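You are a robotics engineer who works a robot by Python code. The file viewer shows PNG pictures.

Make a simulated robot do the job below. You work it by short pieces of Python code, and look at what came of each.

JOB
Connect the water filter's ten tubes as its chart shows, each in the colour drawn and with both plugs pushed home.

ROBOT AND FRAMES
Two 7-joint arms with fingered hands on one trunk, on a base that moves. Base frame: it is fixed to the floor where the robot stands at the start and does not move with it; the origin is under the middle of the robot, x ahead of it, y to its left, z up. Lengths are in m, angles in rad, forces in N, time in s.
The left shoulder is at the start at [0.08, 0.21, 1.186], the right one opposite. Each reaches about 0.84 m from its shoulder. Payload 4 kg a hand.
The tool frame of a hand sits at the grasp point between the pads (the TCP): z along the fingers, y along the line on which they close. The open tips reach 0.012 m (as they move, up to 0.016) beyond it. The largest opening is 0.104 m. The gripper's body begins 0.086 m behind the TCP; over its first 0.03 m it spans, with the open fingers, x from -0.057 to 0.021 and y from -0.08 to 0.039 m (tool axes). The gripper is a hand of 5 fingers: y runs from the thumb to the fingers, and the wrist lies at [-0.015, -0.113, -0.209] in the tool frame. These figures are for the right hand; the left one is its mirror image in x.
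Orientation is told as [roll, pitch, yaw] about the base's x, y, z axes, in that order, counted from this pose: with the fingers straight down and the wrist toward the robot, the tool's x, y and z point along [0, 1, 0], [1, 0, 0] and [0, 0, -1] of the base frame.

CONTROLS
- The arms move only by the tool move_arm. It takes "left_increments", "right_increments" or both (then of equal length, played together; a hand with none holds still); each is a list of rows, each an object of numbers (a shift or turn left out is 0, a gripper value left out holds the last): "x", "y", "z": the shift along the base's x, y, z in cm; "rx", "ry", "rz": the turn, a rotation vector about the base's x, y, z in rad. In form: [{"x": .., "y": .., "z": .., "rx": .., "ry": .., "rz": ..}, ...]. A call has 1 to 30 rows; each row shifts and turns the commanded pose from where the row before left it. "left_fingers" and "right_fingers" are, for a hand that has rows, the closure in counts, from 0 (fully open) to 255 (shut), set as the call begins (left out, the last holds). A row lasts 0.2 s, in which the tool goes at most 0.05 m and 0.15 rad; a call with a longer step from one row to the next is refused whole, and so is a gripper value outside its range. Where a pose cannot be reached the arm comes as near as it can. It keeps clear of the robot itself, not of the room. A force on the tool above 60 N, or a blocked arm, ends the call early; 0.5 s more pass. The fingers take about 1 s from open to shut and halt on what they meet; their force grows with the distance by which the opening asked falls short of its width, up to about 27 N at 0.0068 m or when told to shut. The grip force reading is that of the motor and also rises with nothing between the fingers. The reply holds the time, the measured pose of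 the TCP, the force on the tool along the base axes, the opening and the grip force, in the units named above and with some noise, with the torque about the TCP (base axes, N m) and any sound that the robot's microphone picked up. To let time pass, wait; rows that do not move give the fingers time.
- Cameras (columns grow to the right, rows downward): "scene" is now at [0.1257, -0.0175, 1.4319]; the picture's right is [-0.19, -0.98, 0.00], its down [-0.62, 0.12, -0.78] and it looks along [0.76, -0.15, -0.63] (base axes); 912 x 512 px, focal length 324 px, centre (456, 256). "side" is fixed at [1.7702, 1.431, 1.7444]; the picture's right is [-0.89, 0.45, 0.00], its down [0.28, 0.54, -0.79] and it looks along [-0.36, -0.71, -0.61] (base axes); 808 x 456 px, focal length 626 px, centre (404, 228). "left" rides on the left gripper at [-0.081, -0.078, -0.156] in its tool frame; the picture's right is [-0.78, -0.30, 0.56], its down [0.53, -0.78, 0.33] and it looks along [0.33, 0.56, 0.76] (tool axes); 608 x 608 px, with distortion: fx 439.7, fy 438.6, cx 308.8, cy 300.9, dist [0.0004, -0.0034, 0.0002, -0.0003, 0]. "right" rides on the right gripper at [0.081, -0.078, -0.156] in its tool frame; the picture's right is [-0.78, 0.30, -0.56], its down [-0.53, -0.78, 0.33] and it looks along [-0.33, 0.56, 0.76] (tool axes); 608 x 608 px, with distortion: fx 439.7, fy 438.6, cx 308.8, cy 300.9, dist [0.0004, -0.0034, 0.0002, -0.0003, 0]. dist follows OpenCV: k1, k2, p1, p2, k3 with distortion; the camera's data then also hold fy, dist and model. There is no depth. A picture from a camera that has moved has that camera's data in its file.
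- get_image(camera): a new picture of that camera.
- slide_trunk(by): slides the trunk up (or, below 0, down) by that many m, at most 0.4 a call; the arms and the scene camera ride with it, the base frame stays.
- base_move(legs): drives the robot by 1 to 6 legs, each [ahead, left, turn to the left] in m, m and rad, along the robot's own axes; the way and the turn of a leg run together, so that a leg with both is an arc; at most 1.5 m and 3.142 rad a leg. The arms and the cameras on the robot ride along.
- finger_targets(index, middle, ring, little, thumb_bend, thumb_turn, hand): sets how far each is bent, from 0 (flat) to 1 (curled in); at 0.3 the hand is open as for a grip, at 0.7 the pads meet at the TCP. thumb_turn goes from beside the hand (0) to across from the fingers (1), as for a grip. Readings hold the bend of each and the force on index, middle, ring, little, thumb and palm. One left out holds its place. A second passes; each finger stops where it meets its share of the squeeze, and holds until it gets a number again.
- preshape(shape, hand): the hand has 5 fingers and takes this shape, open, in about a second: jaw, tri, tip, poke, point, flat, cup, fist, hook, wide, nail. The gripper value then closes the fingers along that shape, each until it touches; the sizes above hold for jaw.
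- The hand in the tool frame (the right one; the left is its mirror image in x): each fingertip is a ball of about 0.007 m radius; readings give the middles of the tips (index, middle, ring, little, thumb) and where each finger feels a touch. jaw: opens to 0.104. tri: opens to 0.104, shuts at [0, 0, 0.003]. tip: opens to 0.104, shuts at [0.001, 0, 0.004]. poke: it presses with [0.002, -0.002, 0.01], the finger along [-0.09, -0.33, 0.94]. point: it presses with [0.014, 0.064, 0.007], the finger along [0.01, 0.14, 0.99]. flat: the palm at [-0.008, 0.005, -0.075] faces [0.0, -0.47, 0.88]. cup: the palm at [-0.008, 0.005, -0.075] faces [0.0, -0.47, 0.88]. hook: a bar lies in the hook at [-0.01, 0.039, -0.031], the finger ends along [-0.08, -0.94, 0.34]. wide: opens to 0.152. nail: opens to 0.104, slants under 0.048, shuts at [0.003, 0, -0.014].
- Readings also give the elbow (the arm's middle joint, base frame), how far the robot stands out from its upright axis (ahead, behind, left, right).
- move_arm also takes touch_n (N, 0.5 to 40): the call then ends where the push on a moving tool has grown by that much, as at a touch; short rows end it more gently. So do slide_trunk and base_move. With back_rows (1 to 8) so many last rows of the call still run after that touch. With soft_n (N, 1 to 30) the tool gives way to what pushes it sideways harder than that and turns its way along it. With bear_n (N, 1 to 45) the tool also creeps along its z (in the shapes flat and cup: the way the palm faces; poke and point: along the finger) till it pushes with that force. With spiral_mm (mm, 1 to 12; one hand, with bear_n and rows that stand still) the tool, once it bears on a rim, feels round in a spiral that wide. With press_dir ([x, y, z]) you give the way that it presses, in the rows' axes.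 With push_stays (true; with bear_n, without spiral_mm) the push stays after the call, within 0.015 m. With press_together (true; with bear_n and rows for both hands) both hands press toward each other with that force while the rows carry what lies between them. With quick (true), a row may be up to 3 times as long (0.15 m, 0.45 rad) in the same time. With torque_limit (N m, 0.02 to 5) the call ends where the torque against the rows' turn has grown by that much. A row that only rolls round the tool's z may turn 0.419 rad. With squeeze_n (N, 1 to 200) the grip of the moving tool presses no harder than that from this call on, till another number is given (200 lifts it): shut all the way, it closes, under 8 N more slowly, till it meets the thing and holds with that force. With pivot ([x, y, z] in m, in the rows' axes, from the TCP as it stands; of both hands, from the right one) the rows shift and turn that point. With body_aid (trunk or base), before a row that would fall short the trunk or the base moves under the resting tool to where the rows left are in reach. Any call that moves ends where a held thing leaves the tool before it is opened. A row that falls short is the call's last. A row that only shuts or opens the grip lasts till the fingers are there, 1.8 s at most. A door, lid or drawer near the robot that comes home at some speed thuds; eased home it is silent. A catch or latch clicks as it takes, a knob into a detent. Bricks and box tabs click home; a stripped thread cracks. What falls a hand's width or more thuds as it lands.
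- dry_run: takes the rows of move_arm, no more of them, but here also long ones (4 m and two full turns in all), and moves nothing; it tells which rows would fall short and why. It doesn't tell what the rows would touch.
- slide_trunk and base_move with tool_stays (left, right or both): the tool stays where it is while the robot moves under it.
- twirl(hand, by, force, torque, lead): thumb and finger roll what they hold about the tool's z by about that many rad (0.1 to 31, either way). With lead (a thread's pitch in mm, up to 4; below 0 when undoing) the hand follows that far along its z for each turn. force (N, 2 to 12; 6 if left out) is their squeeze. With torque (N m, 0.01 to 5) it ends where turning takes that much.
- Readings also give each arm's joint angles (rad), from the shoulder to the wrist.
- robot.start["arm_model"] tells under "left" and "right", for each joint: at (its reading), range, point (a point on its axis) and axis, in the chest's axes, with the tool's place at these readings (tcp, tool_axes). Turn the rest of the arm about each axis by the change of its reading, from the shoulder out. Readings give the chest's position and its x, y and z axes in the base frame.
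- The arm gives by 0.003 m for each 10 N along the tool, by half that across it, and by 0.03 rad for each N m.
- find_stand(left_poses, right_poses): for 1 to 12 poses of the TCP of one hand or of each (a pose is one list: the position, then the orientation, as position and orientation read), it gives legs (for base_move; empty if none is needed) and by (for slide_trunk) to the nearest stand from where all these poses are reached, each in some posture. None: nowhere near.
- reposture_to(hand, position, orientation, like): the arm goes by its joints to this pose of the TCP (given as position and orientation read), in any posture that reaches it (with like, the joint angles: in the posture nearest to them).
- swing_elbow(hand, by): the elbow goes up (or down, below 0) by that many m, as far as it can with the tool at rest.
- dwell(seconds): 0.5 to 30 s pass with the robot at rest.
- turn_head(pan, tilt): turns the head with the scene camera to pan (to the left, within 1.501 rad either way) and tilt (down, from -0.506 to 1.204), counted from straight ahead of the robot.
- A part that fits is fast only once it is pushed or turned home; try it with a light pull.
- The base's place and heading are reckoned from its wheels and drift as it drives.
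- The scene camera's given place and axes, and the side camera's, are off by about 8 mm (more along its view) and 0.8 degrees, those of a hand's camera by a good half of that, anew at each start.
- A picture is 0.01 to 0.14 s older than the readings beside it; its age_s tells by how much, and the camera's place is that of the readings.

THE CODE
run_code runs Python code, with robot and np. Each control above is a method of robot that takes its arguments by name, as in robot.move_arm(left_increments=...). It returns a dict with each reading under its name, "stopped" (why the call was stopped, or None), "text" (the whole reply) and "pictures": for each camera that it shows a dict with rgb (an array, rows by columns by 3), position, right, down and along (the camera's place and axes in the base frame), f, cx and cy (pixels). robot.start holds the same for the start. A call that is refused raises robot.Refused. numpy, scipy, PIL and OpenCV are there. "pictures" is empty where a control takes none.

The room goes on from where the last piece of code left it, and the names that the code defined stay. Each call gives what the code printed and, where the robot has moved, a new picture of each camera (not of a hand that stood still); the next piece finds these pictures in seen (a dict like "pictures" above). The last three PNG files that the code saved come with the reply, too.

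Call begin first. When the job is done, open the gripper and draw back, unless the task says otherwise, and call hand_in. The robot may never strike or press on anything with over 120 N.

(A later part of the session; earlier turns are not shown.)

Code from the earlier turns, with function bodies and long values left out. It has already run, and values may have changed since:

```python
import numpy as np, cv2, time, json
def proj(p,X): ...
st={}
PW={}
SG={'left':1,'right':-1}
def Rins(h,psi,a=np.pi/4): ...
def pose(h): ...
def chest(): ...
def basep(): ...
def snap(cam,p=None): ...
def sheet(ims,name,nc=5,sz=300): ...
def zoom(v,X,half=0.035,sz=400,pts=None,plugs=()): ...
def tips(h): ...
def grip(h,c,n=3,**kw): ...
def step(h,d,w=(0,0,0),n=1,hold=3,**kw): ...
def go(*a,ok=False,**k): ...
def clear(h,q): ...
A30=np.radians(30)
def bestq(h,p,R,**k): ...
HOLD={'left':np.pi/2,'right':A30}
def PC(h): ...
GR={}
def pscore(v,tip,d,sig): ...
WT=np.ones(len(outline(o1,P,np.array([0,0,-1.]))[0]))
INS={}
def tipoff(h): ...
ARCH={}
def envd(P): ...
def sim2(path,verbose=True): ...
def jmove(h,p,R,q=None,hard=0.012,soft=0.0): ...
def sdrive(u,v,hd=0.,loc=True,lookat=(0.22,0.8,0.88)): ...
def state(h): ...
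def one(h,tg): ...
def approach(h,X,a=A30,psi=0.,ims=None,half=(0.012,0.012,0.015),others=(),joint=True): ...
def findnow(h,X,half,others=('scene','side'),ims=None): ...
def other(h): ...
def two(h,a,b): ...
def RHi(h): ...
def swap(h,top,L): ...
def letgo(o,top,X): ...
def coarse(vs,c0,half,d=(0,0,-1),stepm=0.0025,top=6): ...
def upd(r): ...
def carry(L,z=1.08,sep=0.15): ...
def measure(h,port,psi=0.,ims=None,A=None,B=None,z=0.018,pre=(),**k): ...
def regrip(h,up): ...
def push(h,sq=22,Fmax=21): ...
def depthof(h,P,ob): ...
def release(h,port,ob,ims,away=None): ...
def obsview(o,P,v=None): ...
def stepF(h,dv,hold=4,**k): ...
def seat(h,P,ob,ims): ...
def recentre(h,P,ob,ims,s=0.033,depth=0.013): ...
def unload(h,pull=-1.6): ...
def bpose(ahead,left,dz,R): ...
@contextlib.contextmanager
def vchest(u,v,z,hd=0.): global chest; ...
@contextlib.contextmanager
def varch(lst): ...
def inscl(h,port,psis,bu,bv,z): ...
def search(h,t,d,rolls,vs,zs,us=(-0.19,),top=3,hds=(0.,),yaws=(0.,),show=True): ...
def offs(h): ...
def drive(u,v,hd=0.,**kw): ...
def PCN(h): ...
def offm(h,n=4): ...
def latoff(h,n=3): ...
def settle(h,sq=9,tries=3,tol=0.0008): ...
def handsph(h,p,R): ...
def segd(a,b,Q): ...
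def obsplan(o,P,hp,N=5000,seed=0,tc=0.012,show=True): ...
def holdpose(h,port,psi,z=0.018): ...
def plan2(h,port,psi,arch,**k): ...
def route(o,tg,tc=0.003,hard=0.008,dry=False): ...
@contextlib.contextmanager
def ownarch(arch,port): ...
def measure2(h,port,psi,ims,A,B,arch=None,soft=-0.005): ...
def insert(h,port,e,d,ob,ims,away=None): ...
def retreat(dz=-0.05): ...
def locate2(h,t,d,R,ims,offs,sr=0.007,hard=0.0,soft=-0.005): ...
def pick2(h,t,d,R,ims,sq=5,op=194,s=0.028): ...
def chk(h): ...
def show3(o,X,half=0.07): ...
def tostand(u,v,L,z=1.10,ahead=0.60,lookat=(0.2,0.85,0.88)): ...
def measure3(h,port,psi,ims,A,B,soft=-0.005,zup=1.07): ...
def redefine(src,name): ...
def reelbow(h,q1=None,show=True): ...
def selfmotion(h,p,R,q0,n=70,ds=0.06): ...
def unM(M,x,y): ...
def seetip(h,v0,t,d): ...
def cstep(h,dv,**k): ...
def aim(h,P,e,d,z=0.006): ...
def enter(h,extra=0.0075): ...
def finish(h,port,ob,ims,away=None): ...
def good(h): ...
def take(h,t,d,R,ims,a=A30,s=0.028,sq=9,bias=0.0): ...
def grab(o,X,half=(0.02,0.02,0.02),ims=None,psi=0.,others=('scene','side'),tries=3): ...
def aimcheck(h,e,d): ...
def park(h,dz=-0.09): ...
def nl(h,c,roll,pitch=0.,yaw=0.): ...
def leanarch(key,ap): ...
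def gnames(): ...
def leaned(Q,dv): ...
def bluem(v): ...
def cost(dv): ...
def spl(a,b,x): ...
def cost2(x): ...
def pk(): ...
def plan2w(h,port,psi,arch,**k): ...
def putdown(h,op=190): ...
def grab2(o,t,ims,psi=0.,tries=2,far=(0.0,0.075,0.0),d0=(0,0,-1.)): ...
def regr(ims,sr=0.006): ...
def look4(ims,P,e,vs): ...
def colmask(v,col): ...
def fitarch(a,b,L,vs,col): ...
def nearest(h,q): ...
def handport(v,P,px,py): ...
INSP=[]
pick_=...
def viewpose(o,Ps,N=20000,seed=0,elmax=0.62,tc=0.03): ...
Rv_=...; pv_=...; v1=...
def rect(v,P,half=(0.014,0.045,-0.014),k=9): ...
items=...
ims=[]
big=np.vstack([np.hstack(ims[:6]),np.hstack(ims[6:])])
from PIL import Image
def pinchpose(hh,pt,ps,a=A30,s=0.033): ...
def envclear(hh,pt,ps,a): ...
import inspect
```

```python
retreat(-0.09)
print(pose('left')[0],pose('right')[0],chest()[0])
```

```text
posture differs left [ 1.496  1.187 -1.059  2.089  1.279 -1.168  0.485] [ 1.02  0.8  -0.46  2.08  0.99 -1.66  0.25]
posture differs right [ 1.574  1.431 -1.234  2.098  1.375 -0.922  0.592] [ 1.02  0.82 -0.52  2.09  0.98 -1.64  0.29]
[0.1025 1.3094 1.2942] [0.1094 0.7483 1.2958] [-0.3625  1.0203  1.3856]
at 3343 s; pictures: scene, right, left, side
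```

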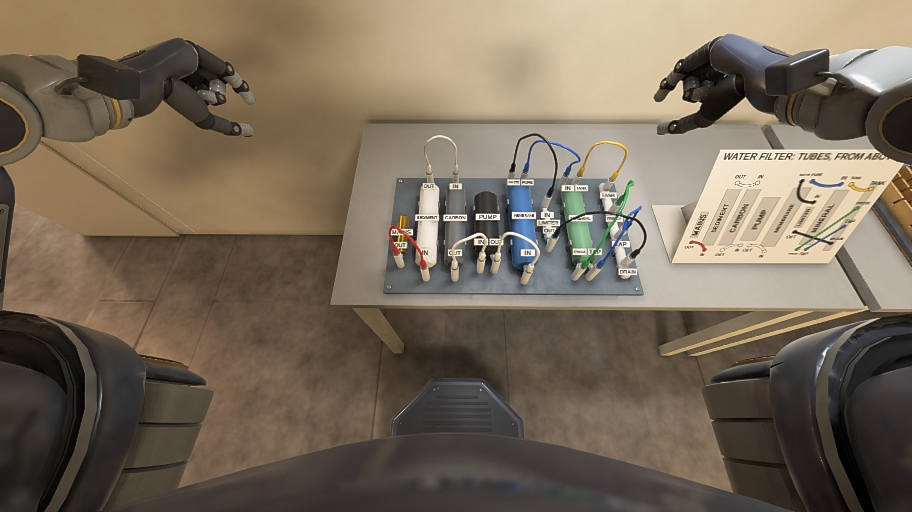

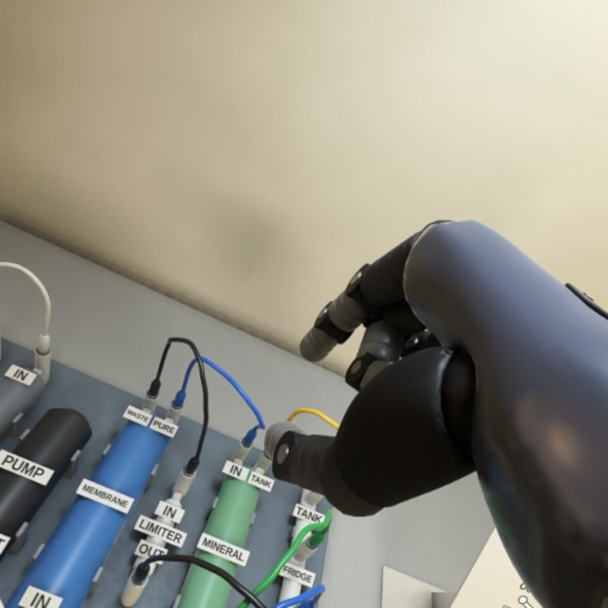

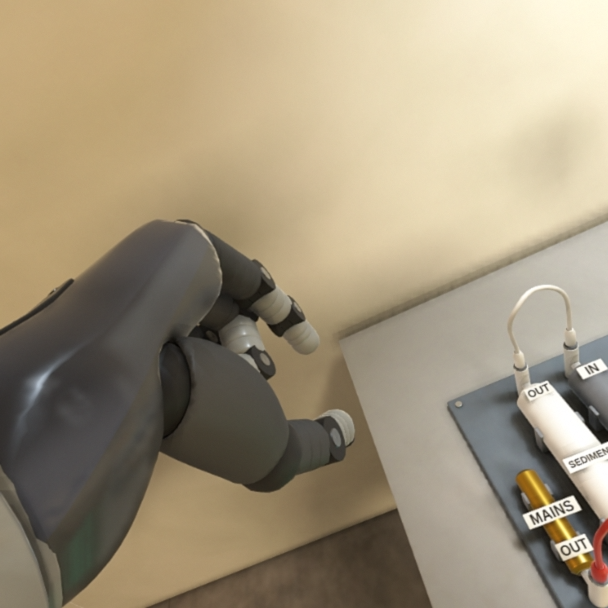

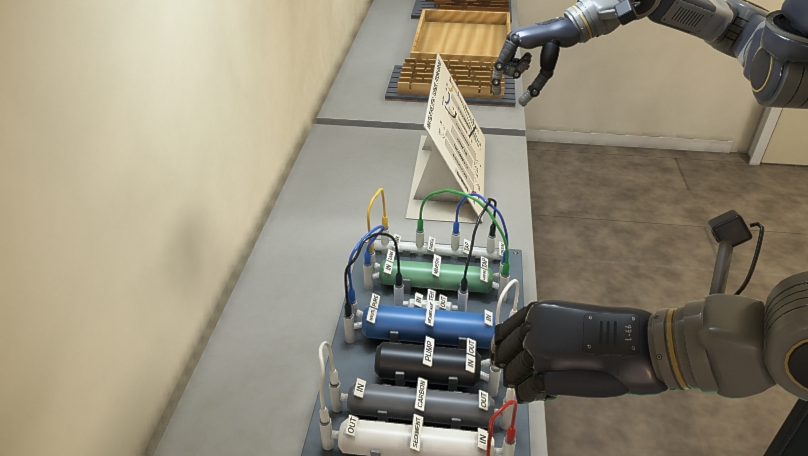

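```python
sdrive(-0.24,1.0,loc=False)
print(basep(),chest()[0])
for ps in (-0.2,-0.4,-0.6):
    for a in (0.52,0.65,0.8):
        p,R=pinchpose('right','car_in',ps,a);q=bestq('right',p,R)
        print(ps,a,envclear('right','car_in',ps,a),None if q is None else (clear('right',q).round(3),q.round(2)))
```

```text
[-0.2371  0.9953 -0.0041] [-0.2361  0.9966  1.3855]
-0.2 0.52 (np.float64(0.018), 'sed_out', np.float64(0.005)) (array([0.104, 0.018, 0.311, 0.254, 0.011]), array([ 0.19,  0.85, -1.55,  0.89,  0.28, -0.5 ,  1.7 ]))
-0.2 0.65 (np.float64(0.027), 'sed_out', np.float64(0.005)) (array([0.096, 0.01 , 0.305, 0.254, 0.012]), array([ 0.25,  0.84, -1.62,  0.88,  0.19, -0.34,  1.87]))
-0.2 0.8 (np.float64(0.036), 'sed_out', np.float64(0.001)) (array([0.087, 0.001, 0.321, 0.255, 0.013]), array([ 0.27,  0.66, -1.3 ,  0.84,  0.38, -0.18,  1.4 ]))
-0.4 0.52 (np.float64(0.018), 'sed_out', np.float64(0.005)) (array([0.104, 0.018, 0.32 , 0.258, 0.011]), array([ 0.13,  0.84, -1.54,  0.91,  0.1 , -0.69,  2.01]))
-0.4 0.65 (np.float64(0.027), 'sed_out', np.float64(0.005)) (array([0.096, 0.01 , 0.312, 0.26 , 0.012]), array([ 0.2 ,  0.82, -1.61,  0.93, -0.04, -0.56,  2.22]))
-0.4 0.8 (np.float64(0.036), 'sed_out', np.float64(0.001)) (array([0.087, 0.001, 0.308, 0.261, 0.013]), array([ 0.25,  0.79, -1.69,  0.91, -0.33, -0.44,  2.6 ]))
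-0.6 0.52 (np.float64(0.017), 'sed_out', np.float64(0.005)) (array([0.104, 0.018, 0.335, 0.264, 0.011]), array([ 0.03,  0.83, -1.49,  0.88,  0.03, -0.87,  2.22]))
-0.6 0.65 (np.float64(0.026), 'sed_out', np.float64(0.005)) (array([0.096, 0.01 , 0.325, 0.266, 0.012]), array([ 0.1 ,  0.8 , -1.57,  0.92, -0.11, -0.78,  2.42]))
-0.6 0.8 (np.float64(0.036), 'sed_out', np.float64(0.001)) (array([0.087, 0.001, 0.337, 0.268, 0.013]), array([ 0.14,  0.62, -1.34,  0.92, -0.44, -0.63,  2.48]))
at 3345 s; pictures: scene, right, left, side
```

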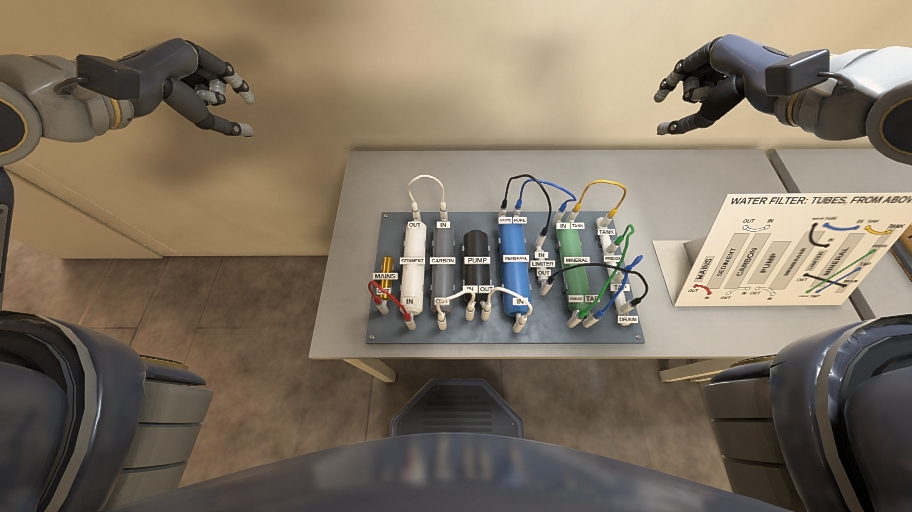

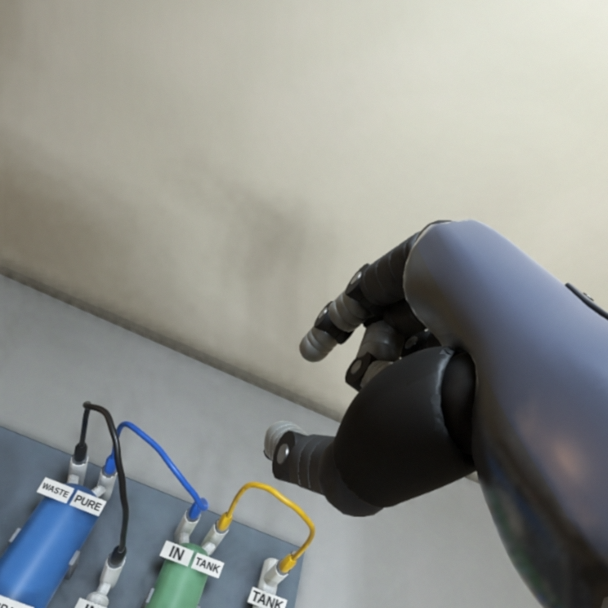

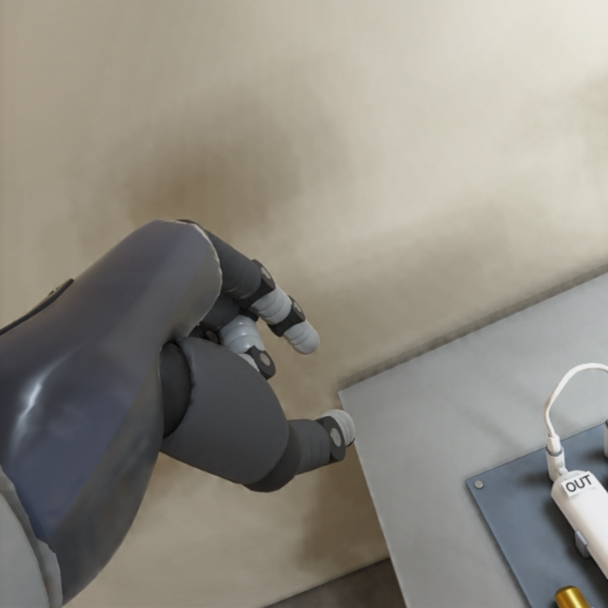

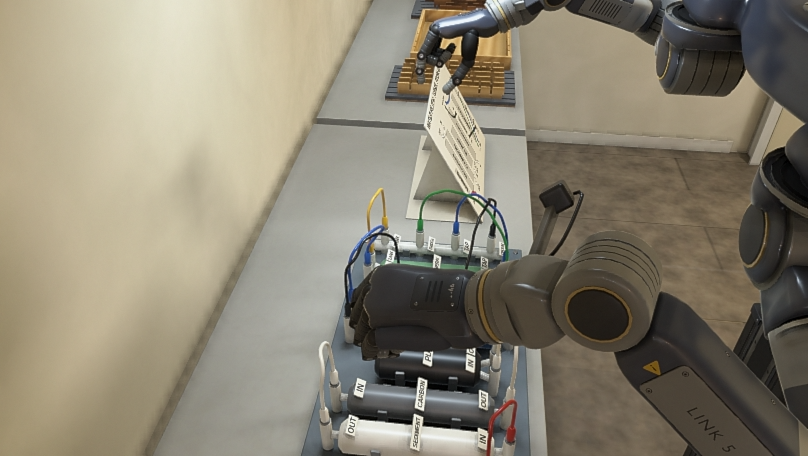

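```python
h='right';o='left';P=PW['car_in'];ps=-0.4;aa=0.55
pp,Rp=pinchpose(h,'car_in',ps,aa)
outv=-Rp[:,2]*[1,1,0];outv/=np.linalg.norm(outv)
print(pp,outv,pv_)
q_=bestq(o,pv_,Rv_);print(q_,clear(o,q_))
jmove(o,np.r_[pv_[:2],1.13],Rv_)
route(o,(pv_,Rv_))
grip(h,185,n=3)
pre=pp+0.035*outv+[0,0,0.03]
jmove(h,np.r_[pre[:2],1.14],Rp)
print(route(h,(pre,Rp),dry=True)[0])
sim2([one(h,(pre,Rp)),one(h,(pp,Rp))])
```

```text
[0.3693 1.03   0.9029] [-0.3894 -0.9211  0.    ] [0.3326 1.2071 0.9224]
[ 0.9186  0.3153 -0.7637  0.9853  1.7672 -0.7824 -1.5017] [0.1128 0.0448 0.7478 0.3048 0.0615]
0.03648362341178828
ik 0.0000 arms 0.190 tab/filt/chart/wall/tubes [0.132 0.046 0.296 0.272 0.036] span 0.000
ik 0.0000 arms 0.159 tab/filt/chart/wall/tubes [0.102 0.016 0.36  0.259 0.011] span 0.000
at 3356 s; pictures: scene, right, left, side
```

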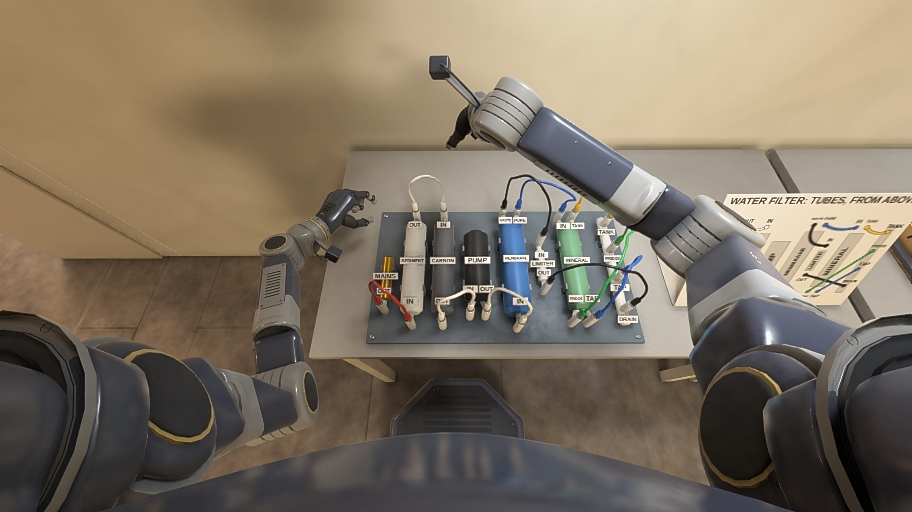

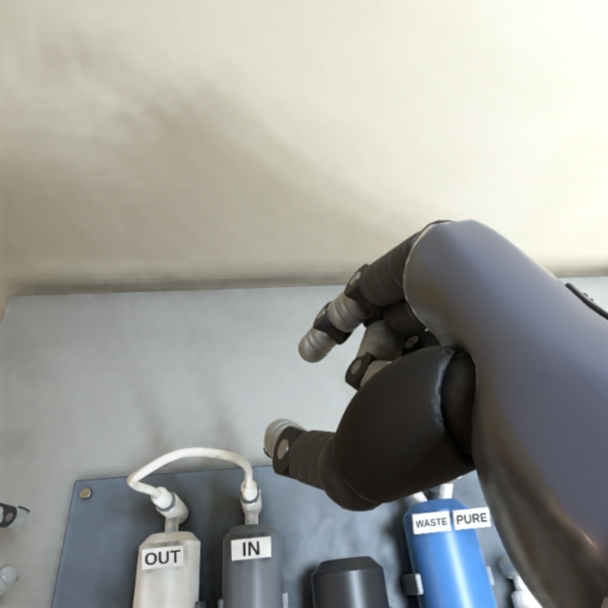

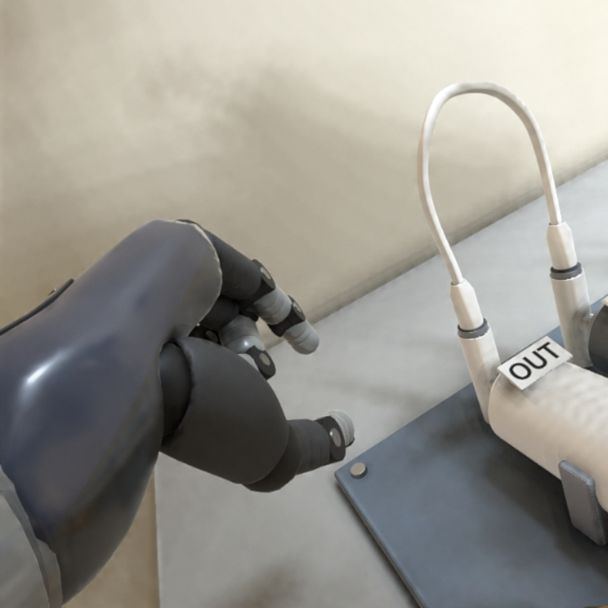

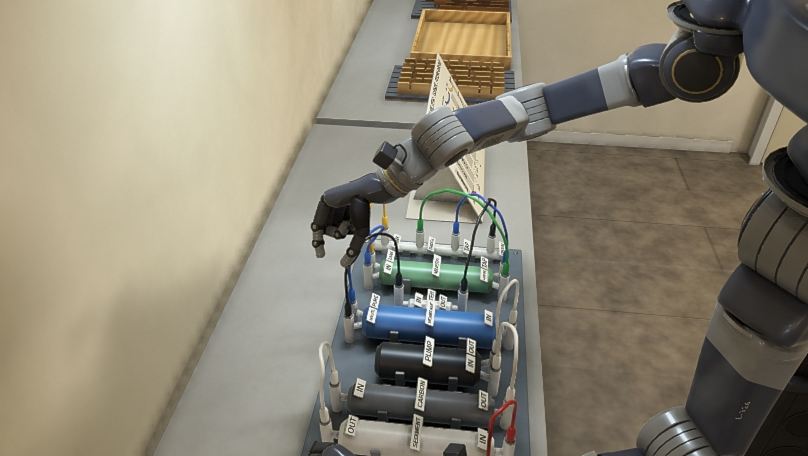

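```python
vref=snap('left');vref2=snap('left')
route(h,(pre,Rp))
vr=snap('right')
dd=np.array([0,0,-1.])
ims=[zoom(vref,PW['sed_out']+[0,0,0.01],half=0.022),zoom(vref,P+[0,0,0.01],half=0.022),zoom(vr,P+[0,0,0.015],half=0.035,plugs=[(P+[0,0,-0.016],dd)],pts=[P])]
sheet(ims,'a.png',nc=3,sz=450)
```

```text
at 3358 s; pictures: scene, right, side, a.png
```

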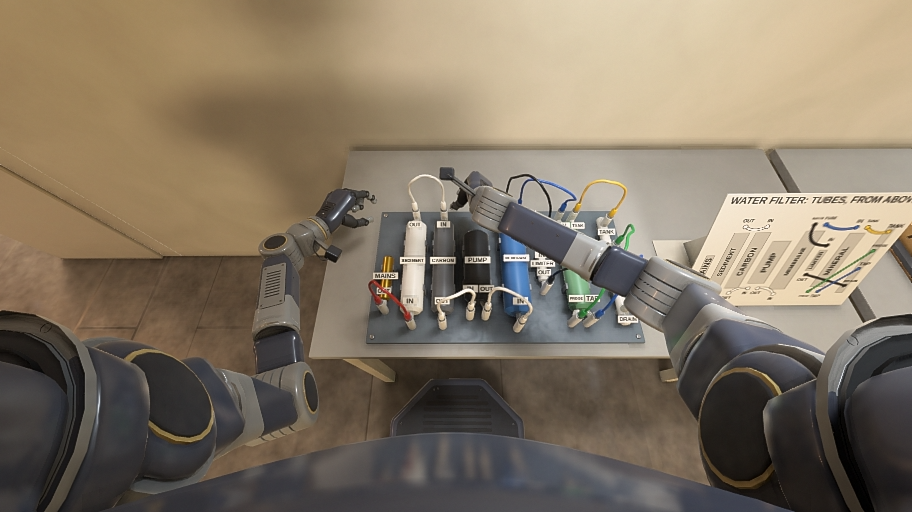

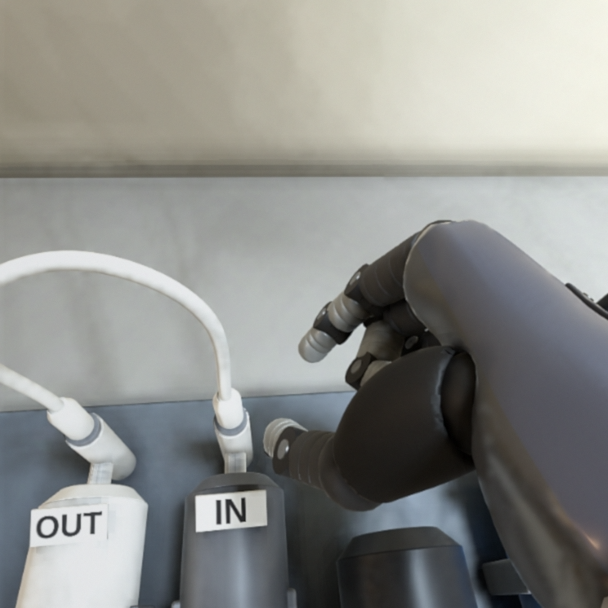

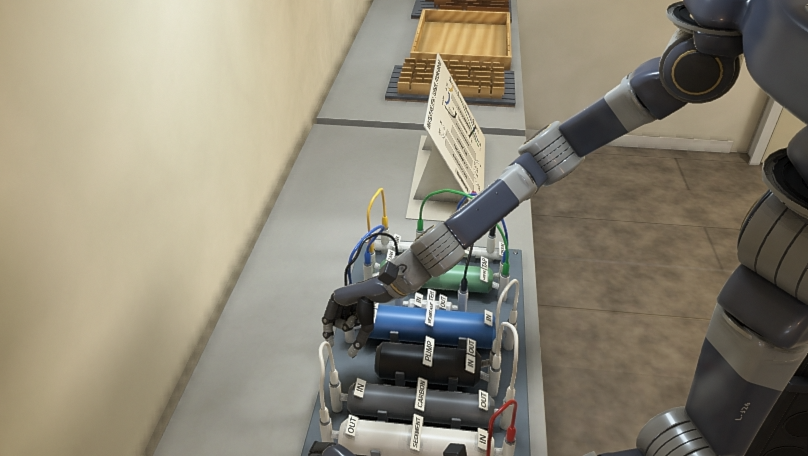

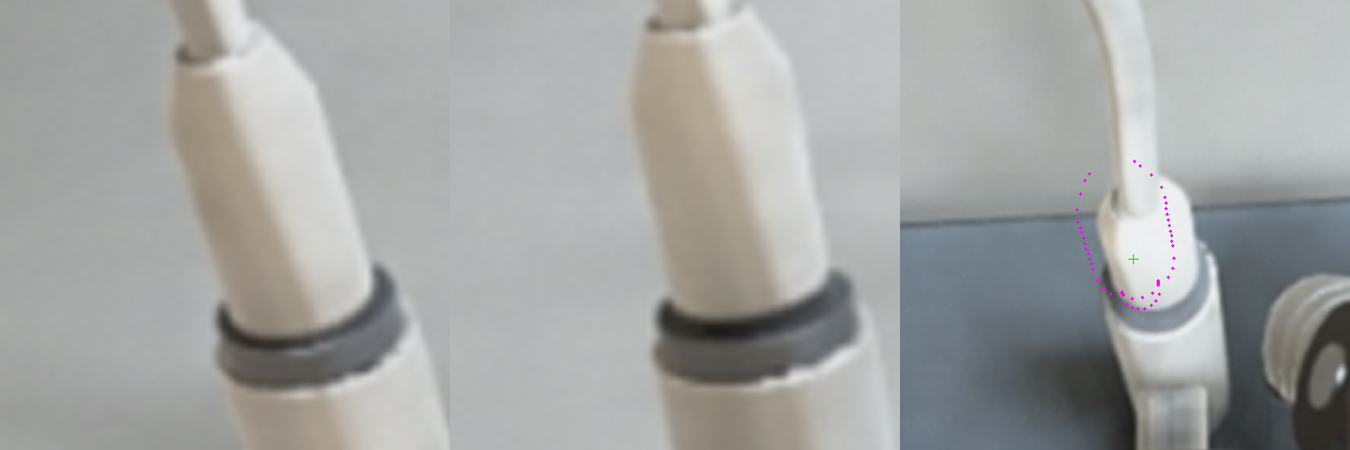

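```python
vr['mask']=None
WT0=WT.copy();WT[:12]=0;WT[32:48]=0
b=max(((a,b) for a in np.arange(-6,6.1,0.5) for b in np.arange(-6,6.1,0.5)),key=lambda z:pscore(vr,P+[z[0]*0.001,z[1]*0.001,-0.015],dd,1.0));WT[:]=WT0
print(b)
ims=[zoom(vr,P+[0,0,0.015],half=0.035,plugs=[(P+[b[0]*0.001,b[1]*0.001,-0.015],dd)],pts=[P])]
sheet(ims,'a.png',nc=3,sz=450)
print(GR, A30)
```

```text
(np.float64(-4.0), np.float64(-4.0))
{'right': (array([-0.0137, -0.0024,  0.0276]), array([-0.5081, -0.0314,  0.8607])), 'left': (array([ 0.0142, -0.0026,  0.0273]), array([ 0.5246, -0.0407,  0.8504]))} 0.5235987755982988
at 3358 s; pictures: a.png
```

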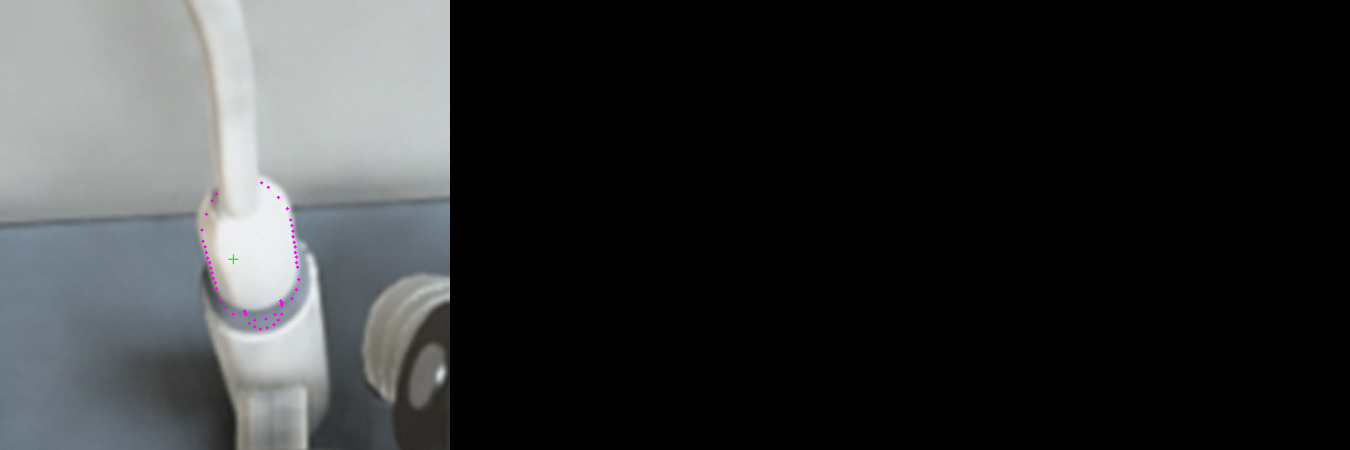

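```python
INS[h]=P+[-0.003,-0.004,0]
dt=Rp.T@dd;GR[h]=(PC(h)+0.033*dt,dt)
r=go(**{h:(pp+[-0.003,-0.004,0.001],Rp)},ds=0.008,hold=2,touch_n=3,quiet=True);print(r['stopped'])
if not r['stopped']:
    ims=[];recentre(h,P,None,ims,depth=0.015)
    vl=snap('left');ims.append(zoom(vl,P+[0,0,0.012],half=0.03,pts=tips(h)[[0,4]]))
    sheet(ims,'a.png',nc=2,sz=450);state(h);print(pose(h)[0],tipoff(h))
```

```text
None
 recentre [-2.2, 0.3]
right 3363 gap 0.0281 ff 0.0 0.0 touch []
[0.3661 1.0263 0.904 ] [-0.0001  0.0003 -0.0149]
at 3363 s; pictures: scene, right, side, a.png
```

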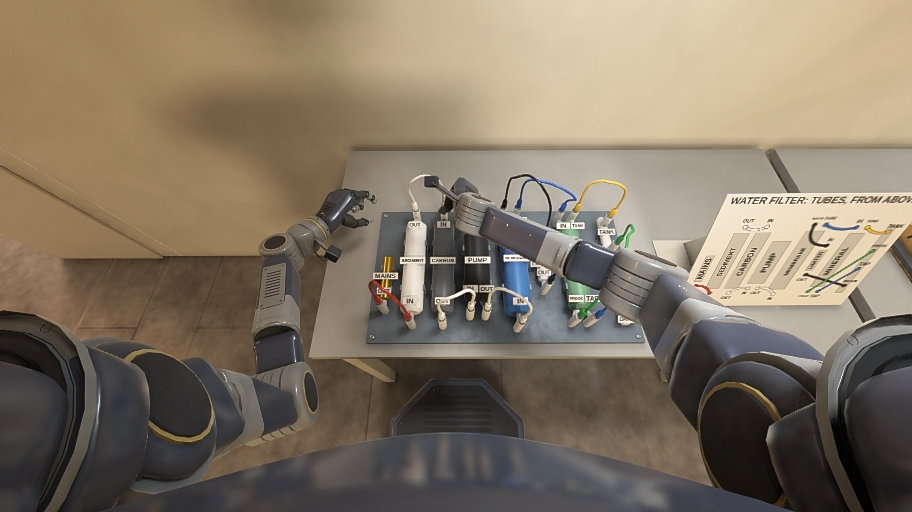

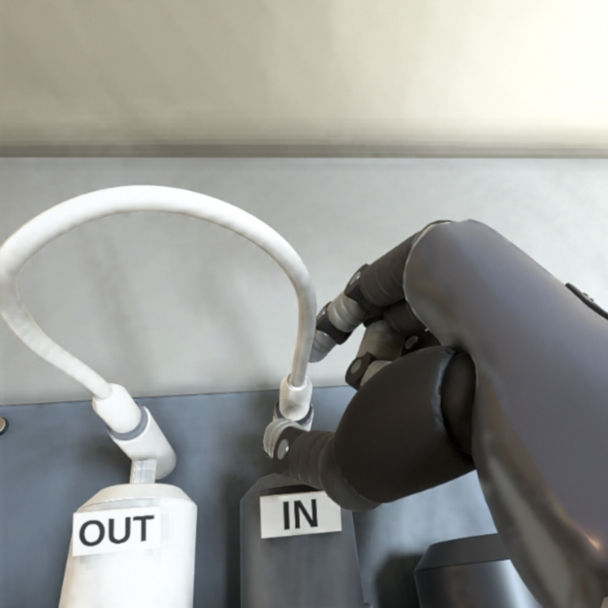

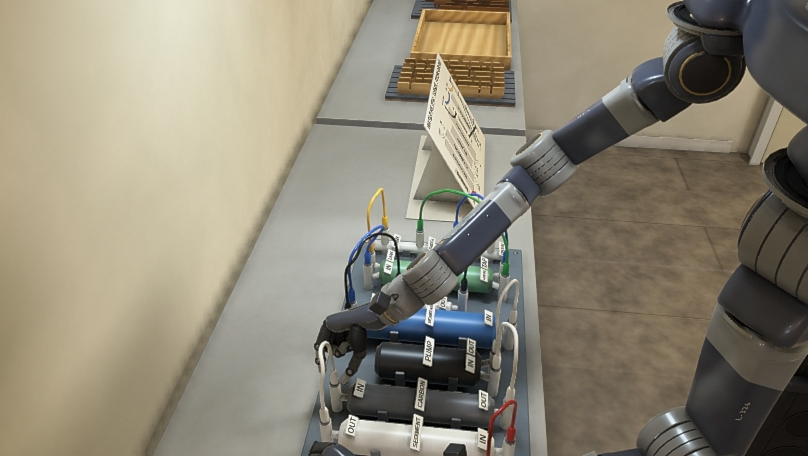

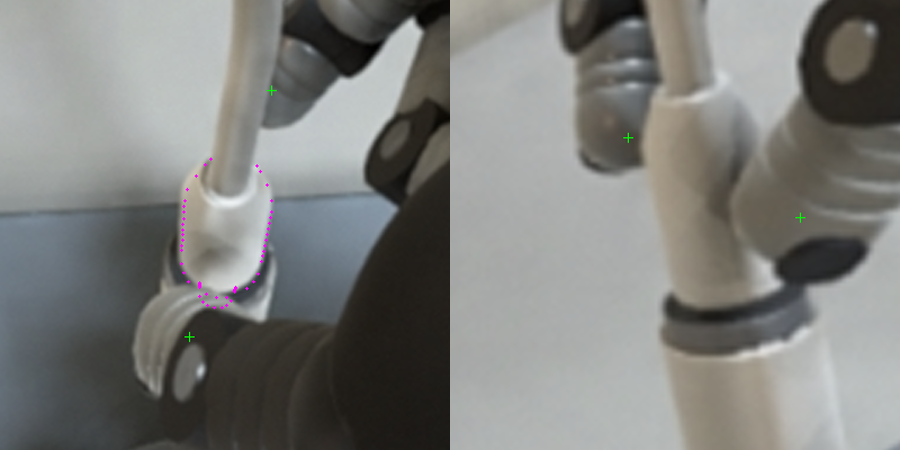

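```python
grip(h,255,n=5,squeeze_n=22);state(h);f0=st[h+'_finger forces'][0];o0=tipoff(h)
zz=lambda v: zoom(v,P+[0,0,0.010],half=0.024)
ims=[zz(vref),zz(snap('left'))];F=np.zeros(3)
if f0>8:
    for i in range(8):
        lat=np.clip(F[:2]*0.0003,-0.0006,0.0006)*(np.abs(F[:2])>1.5)
        F,s_=stepF(h,np.r_[lat,-0.0015],hold=3);o_=tipoff(h);print((o_*1000).round(1),F.round(1),round(st[h+'_finger forces'][0]),s_)
        ims.append(zz(snap('left')))
        if F[2]>14 or o_[2]<-0.021 or st[h+'_finger forces'][0]<0.5*f0 or np.linalg.norm((o_-o0)[:2])>0.004: break
sheet(ims,'a.png',nc=4,sz=340)
```

```text
right 3365 gap 0.0069 ff 19.2 20.7 touch [[0.0012, 0.0057, 0.0038], [0.0001, -0.0081, 0.0028]]
[ -2.1   1.4 -14.8] [-1.3  0.4  2.1] 21 []
[ -2.1   1.4 -14.8] [-1.7  0.4  2.5] 21 []
[ -2.1   1.4 -15.2] [-1.5  0.6  6.3] 21 []
[ -0.8   0.1 -16.5] [-2.1  0.2  8.2] 22 []
[ -1.   -0.  -16.8] [-1.5  0.4  9.9] 22 []
[ -2.1   0.7 -17.8] [-1.3 -0.2 10.2] 22 []
[ -1.9   0.8 -17.9] [-1.7 -0.4 12. ] 22 []
[ -1.9   1.  -18.3] [-1.8 -1.2 14.4] 23 []
at 3373 s; pictures: scene, right, side, a.png
```

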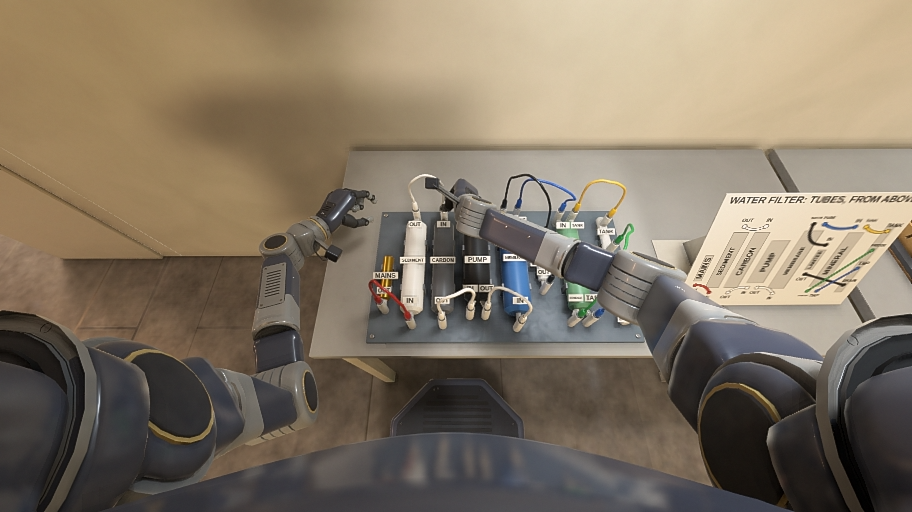

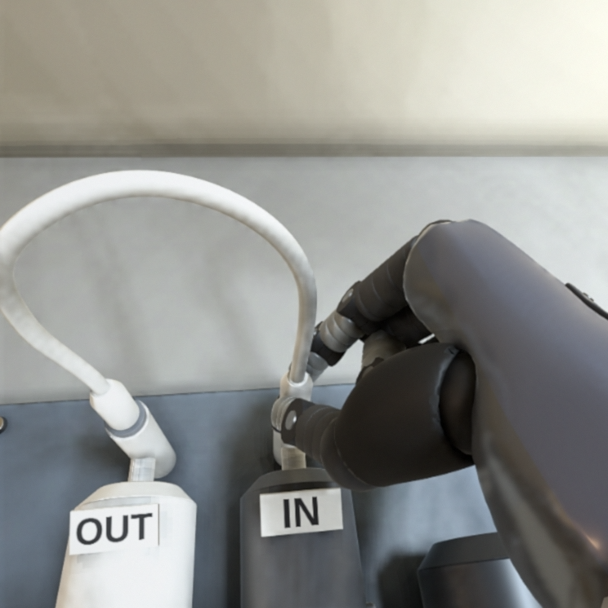

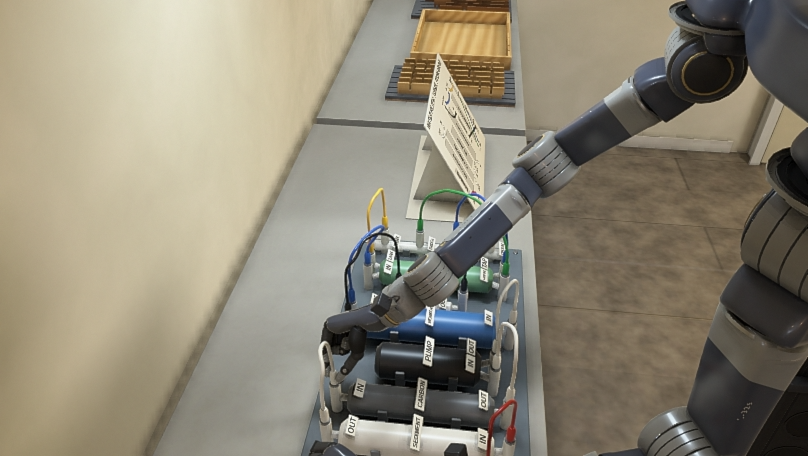

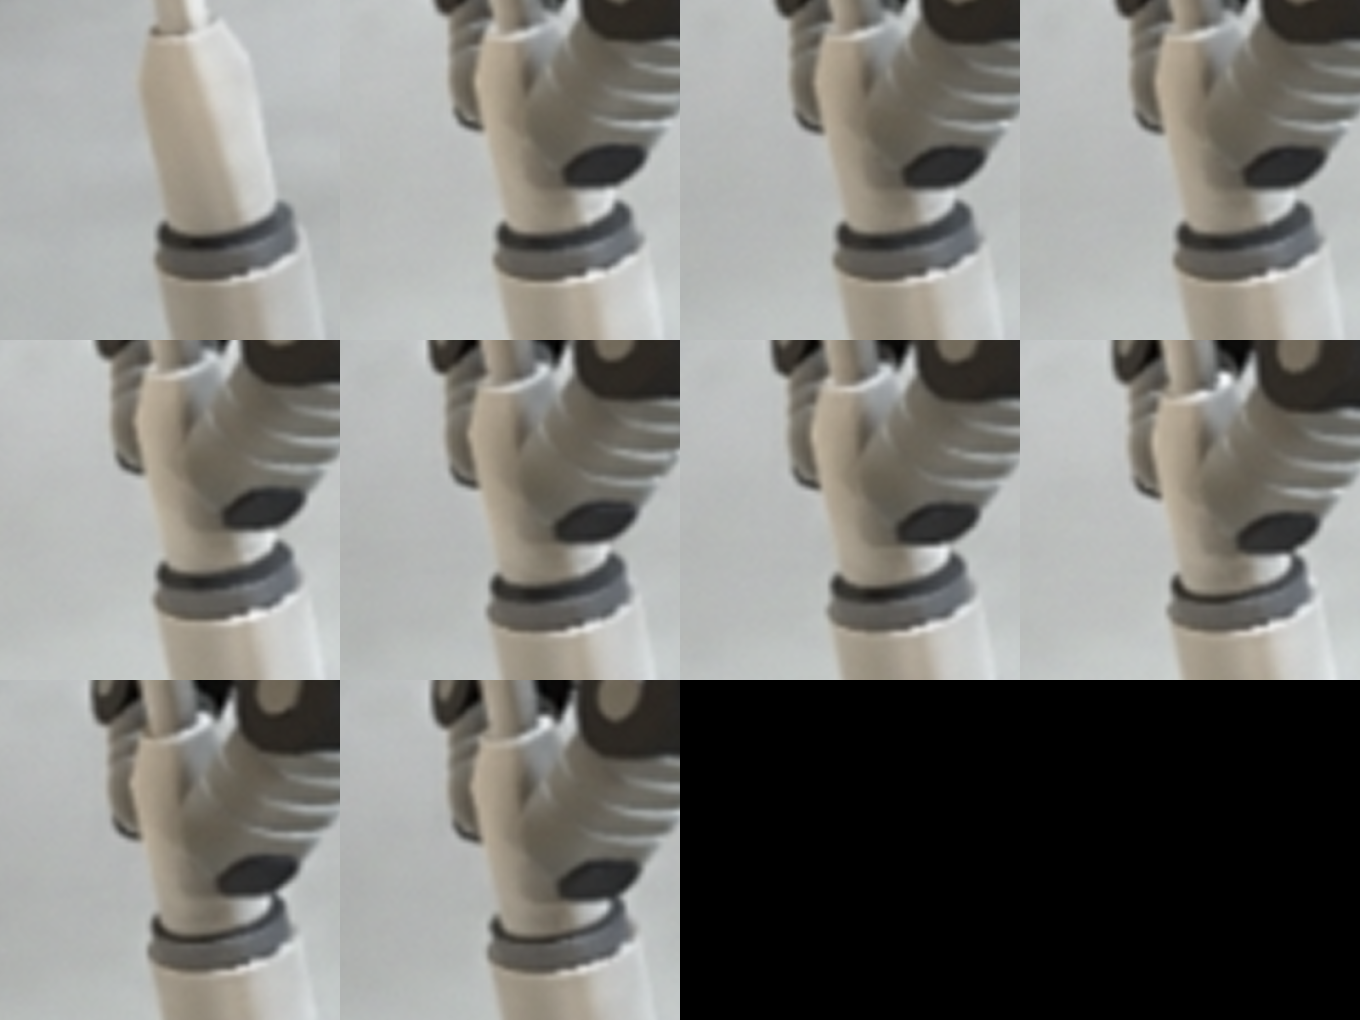

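```python
unload(h);ims=[zz(vref),zz(snap('left'))]
grip(h,182,n=3);HOLD[h]=None
r=step(h,0.035*outv+[0,0,0.03],n=5,hold=1,touch_n=4);print(r['stopped'])
v2=snap('left');ims+=[zz(v2),zoom(v2,PW['sed_out']+[0,0,0.010],half=0.024)]
sheet(ims,'a.png',nc=4,sz=340)
```

```text
unload [13.2, 8.5, 4.6, 2.0, 0.1]
None
at 3382 s; pictures: scene, right, side, a.png
```

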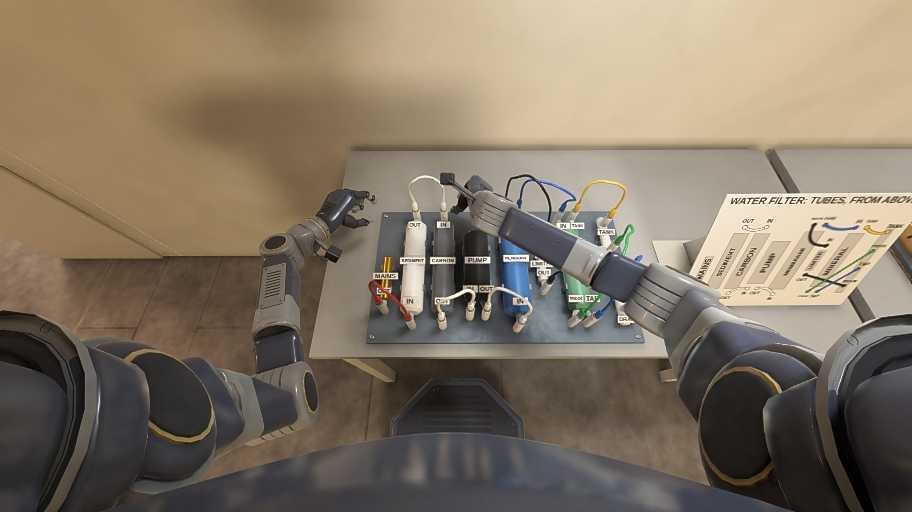

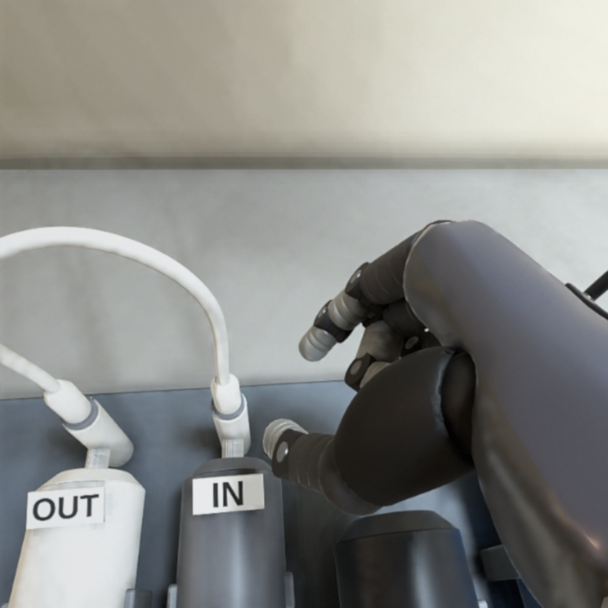

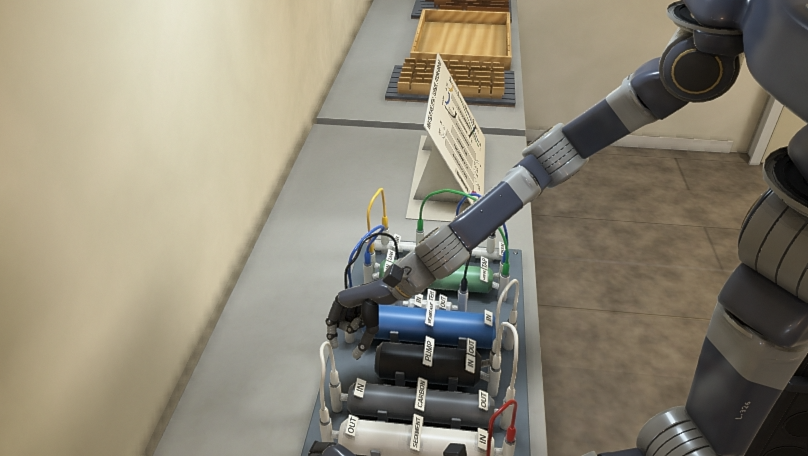

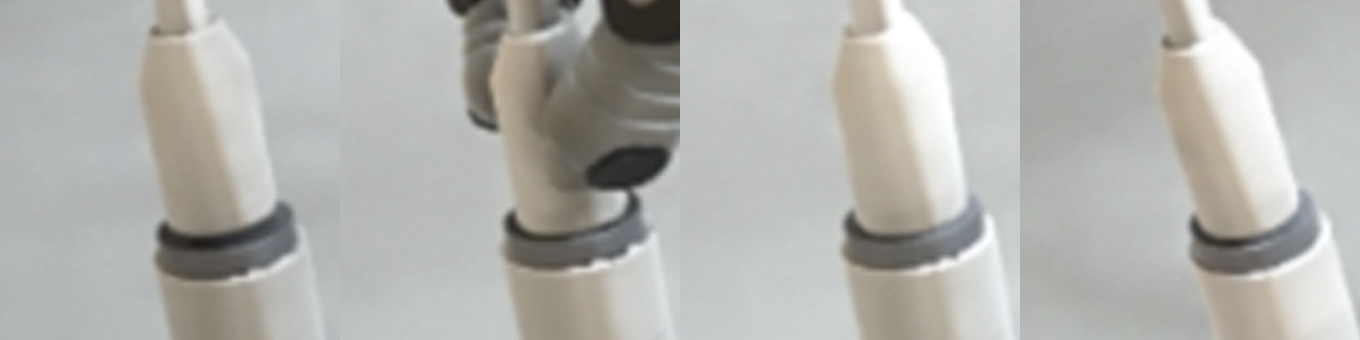

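```python
REP={'car_in':'moved 1.7'}
retreat(-0.09)
print(list(ARCH.keys()))
```

```text
posture differs left [ 1.466  1.185 -1.044  2.087  1.269 -1.182  0.504] [ 1.02  0.81 -0.5   2.09  0.98 -1.64  0.28]
posture differs right [ 1.543  1.323 -1.178  2.086  1.326 -1.014  0.55 ] [ 1.02  0.81 -0.49  2.08  0.98 -1.64  0.27]
@contextlib.contextmanager
['sed_out', 'car_out', 'mains', 'pump_out', 'min_tank', 'pure', 'waste', 'min_tap', 'min_fr', 'drain']
at 3392 s; pictures: scene, right, left, side
```

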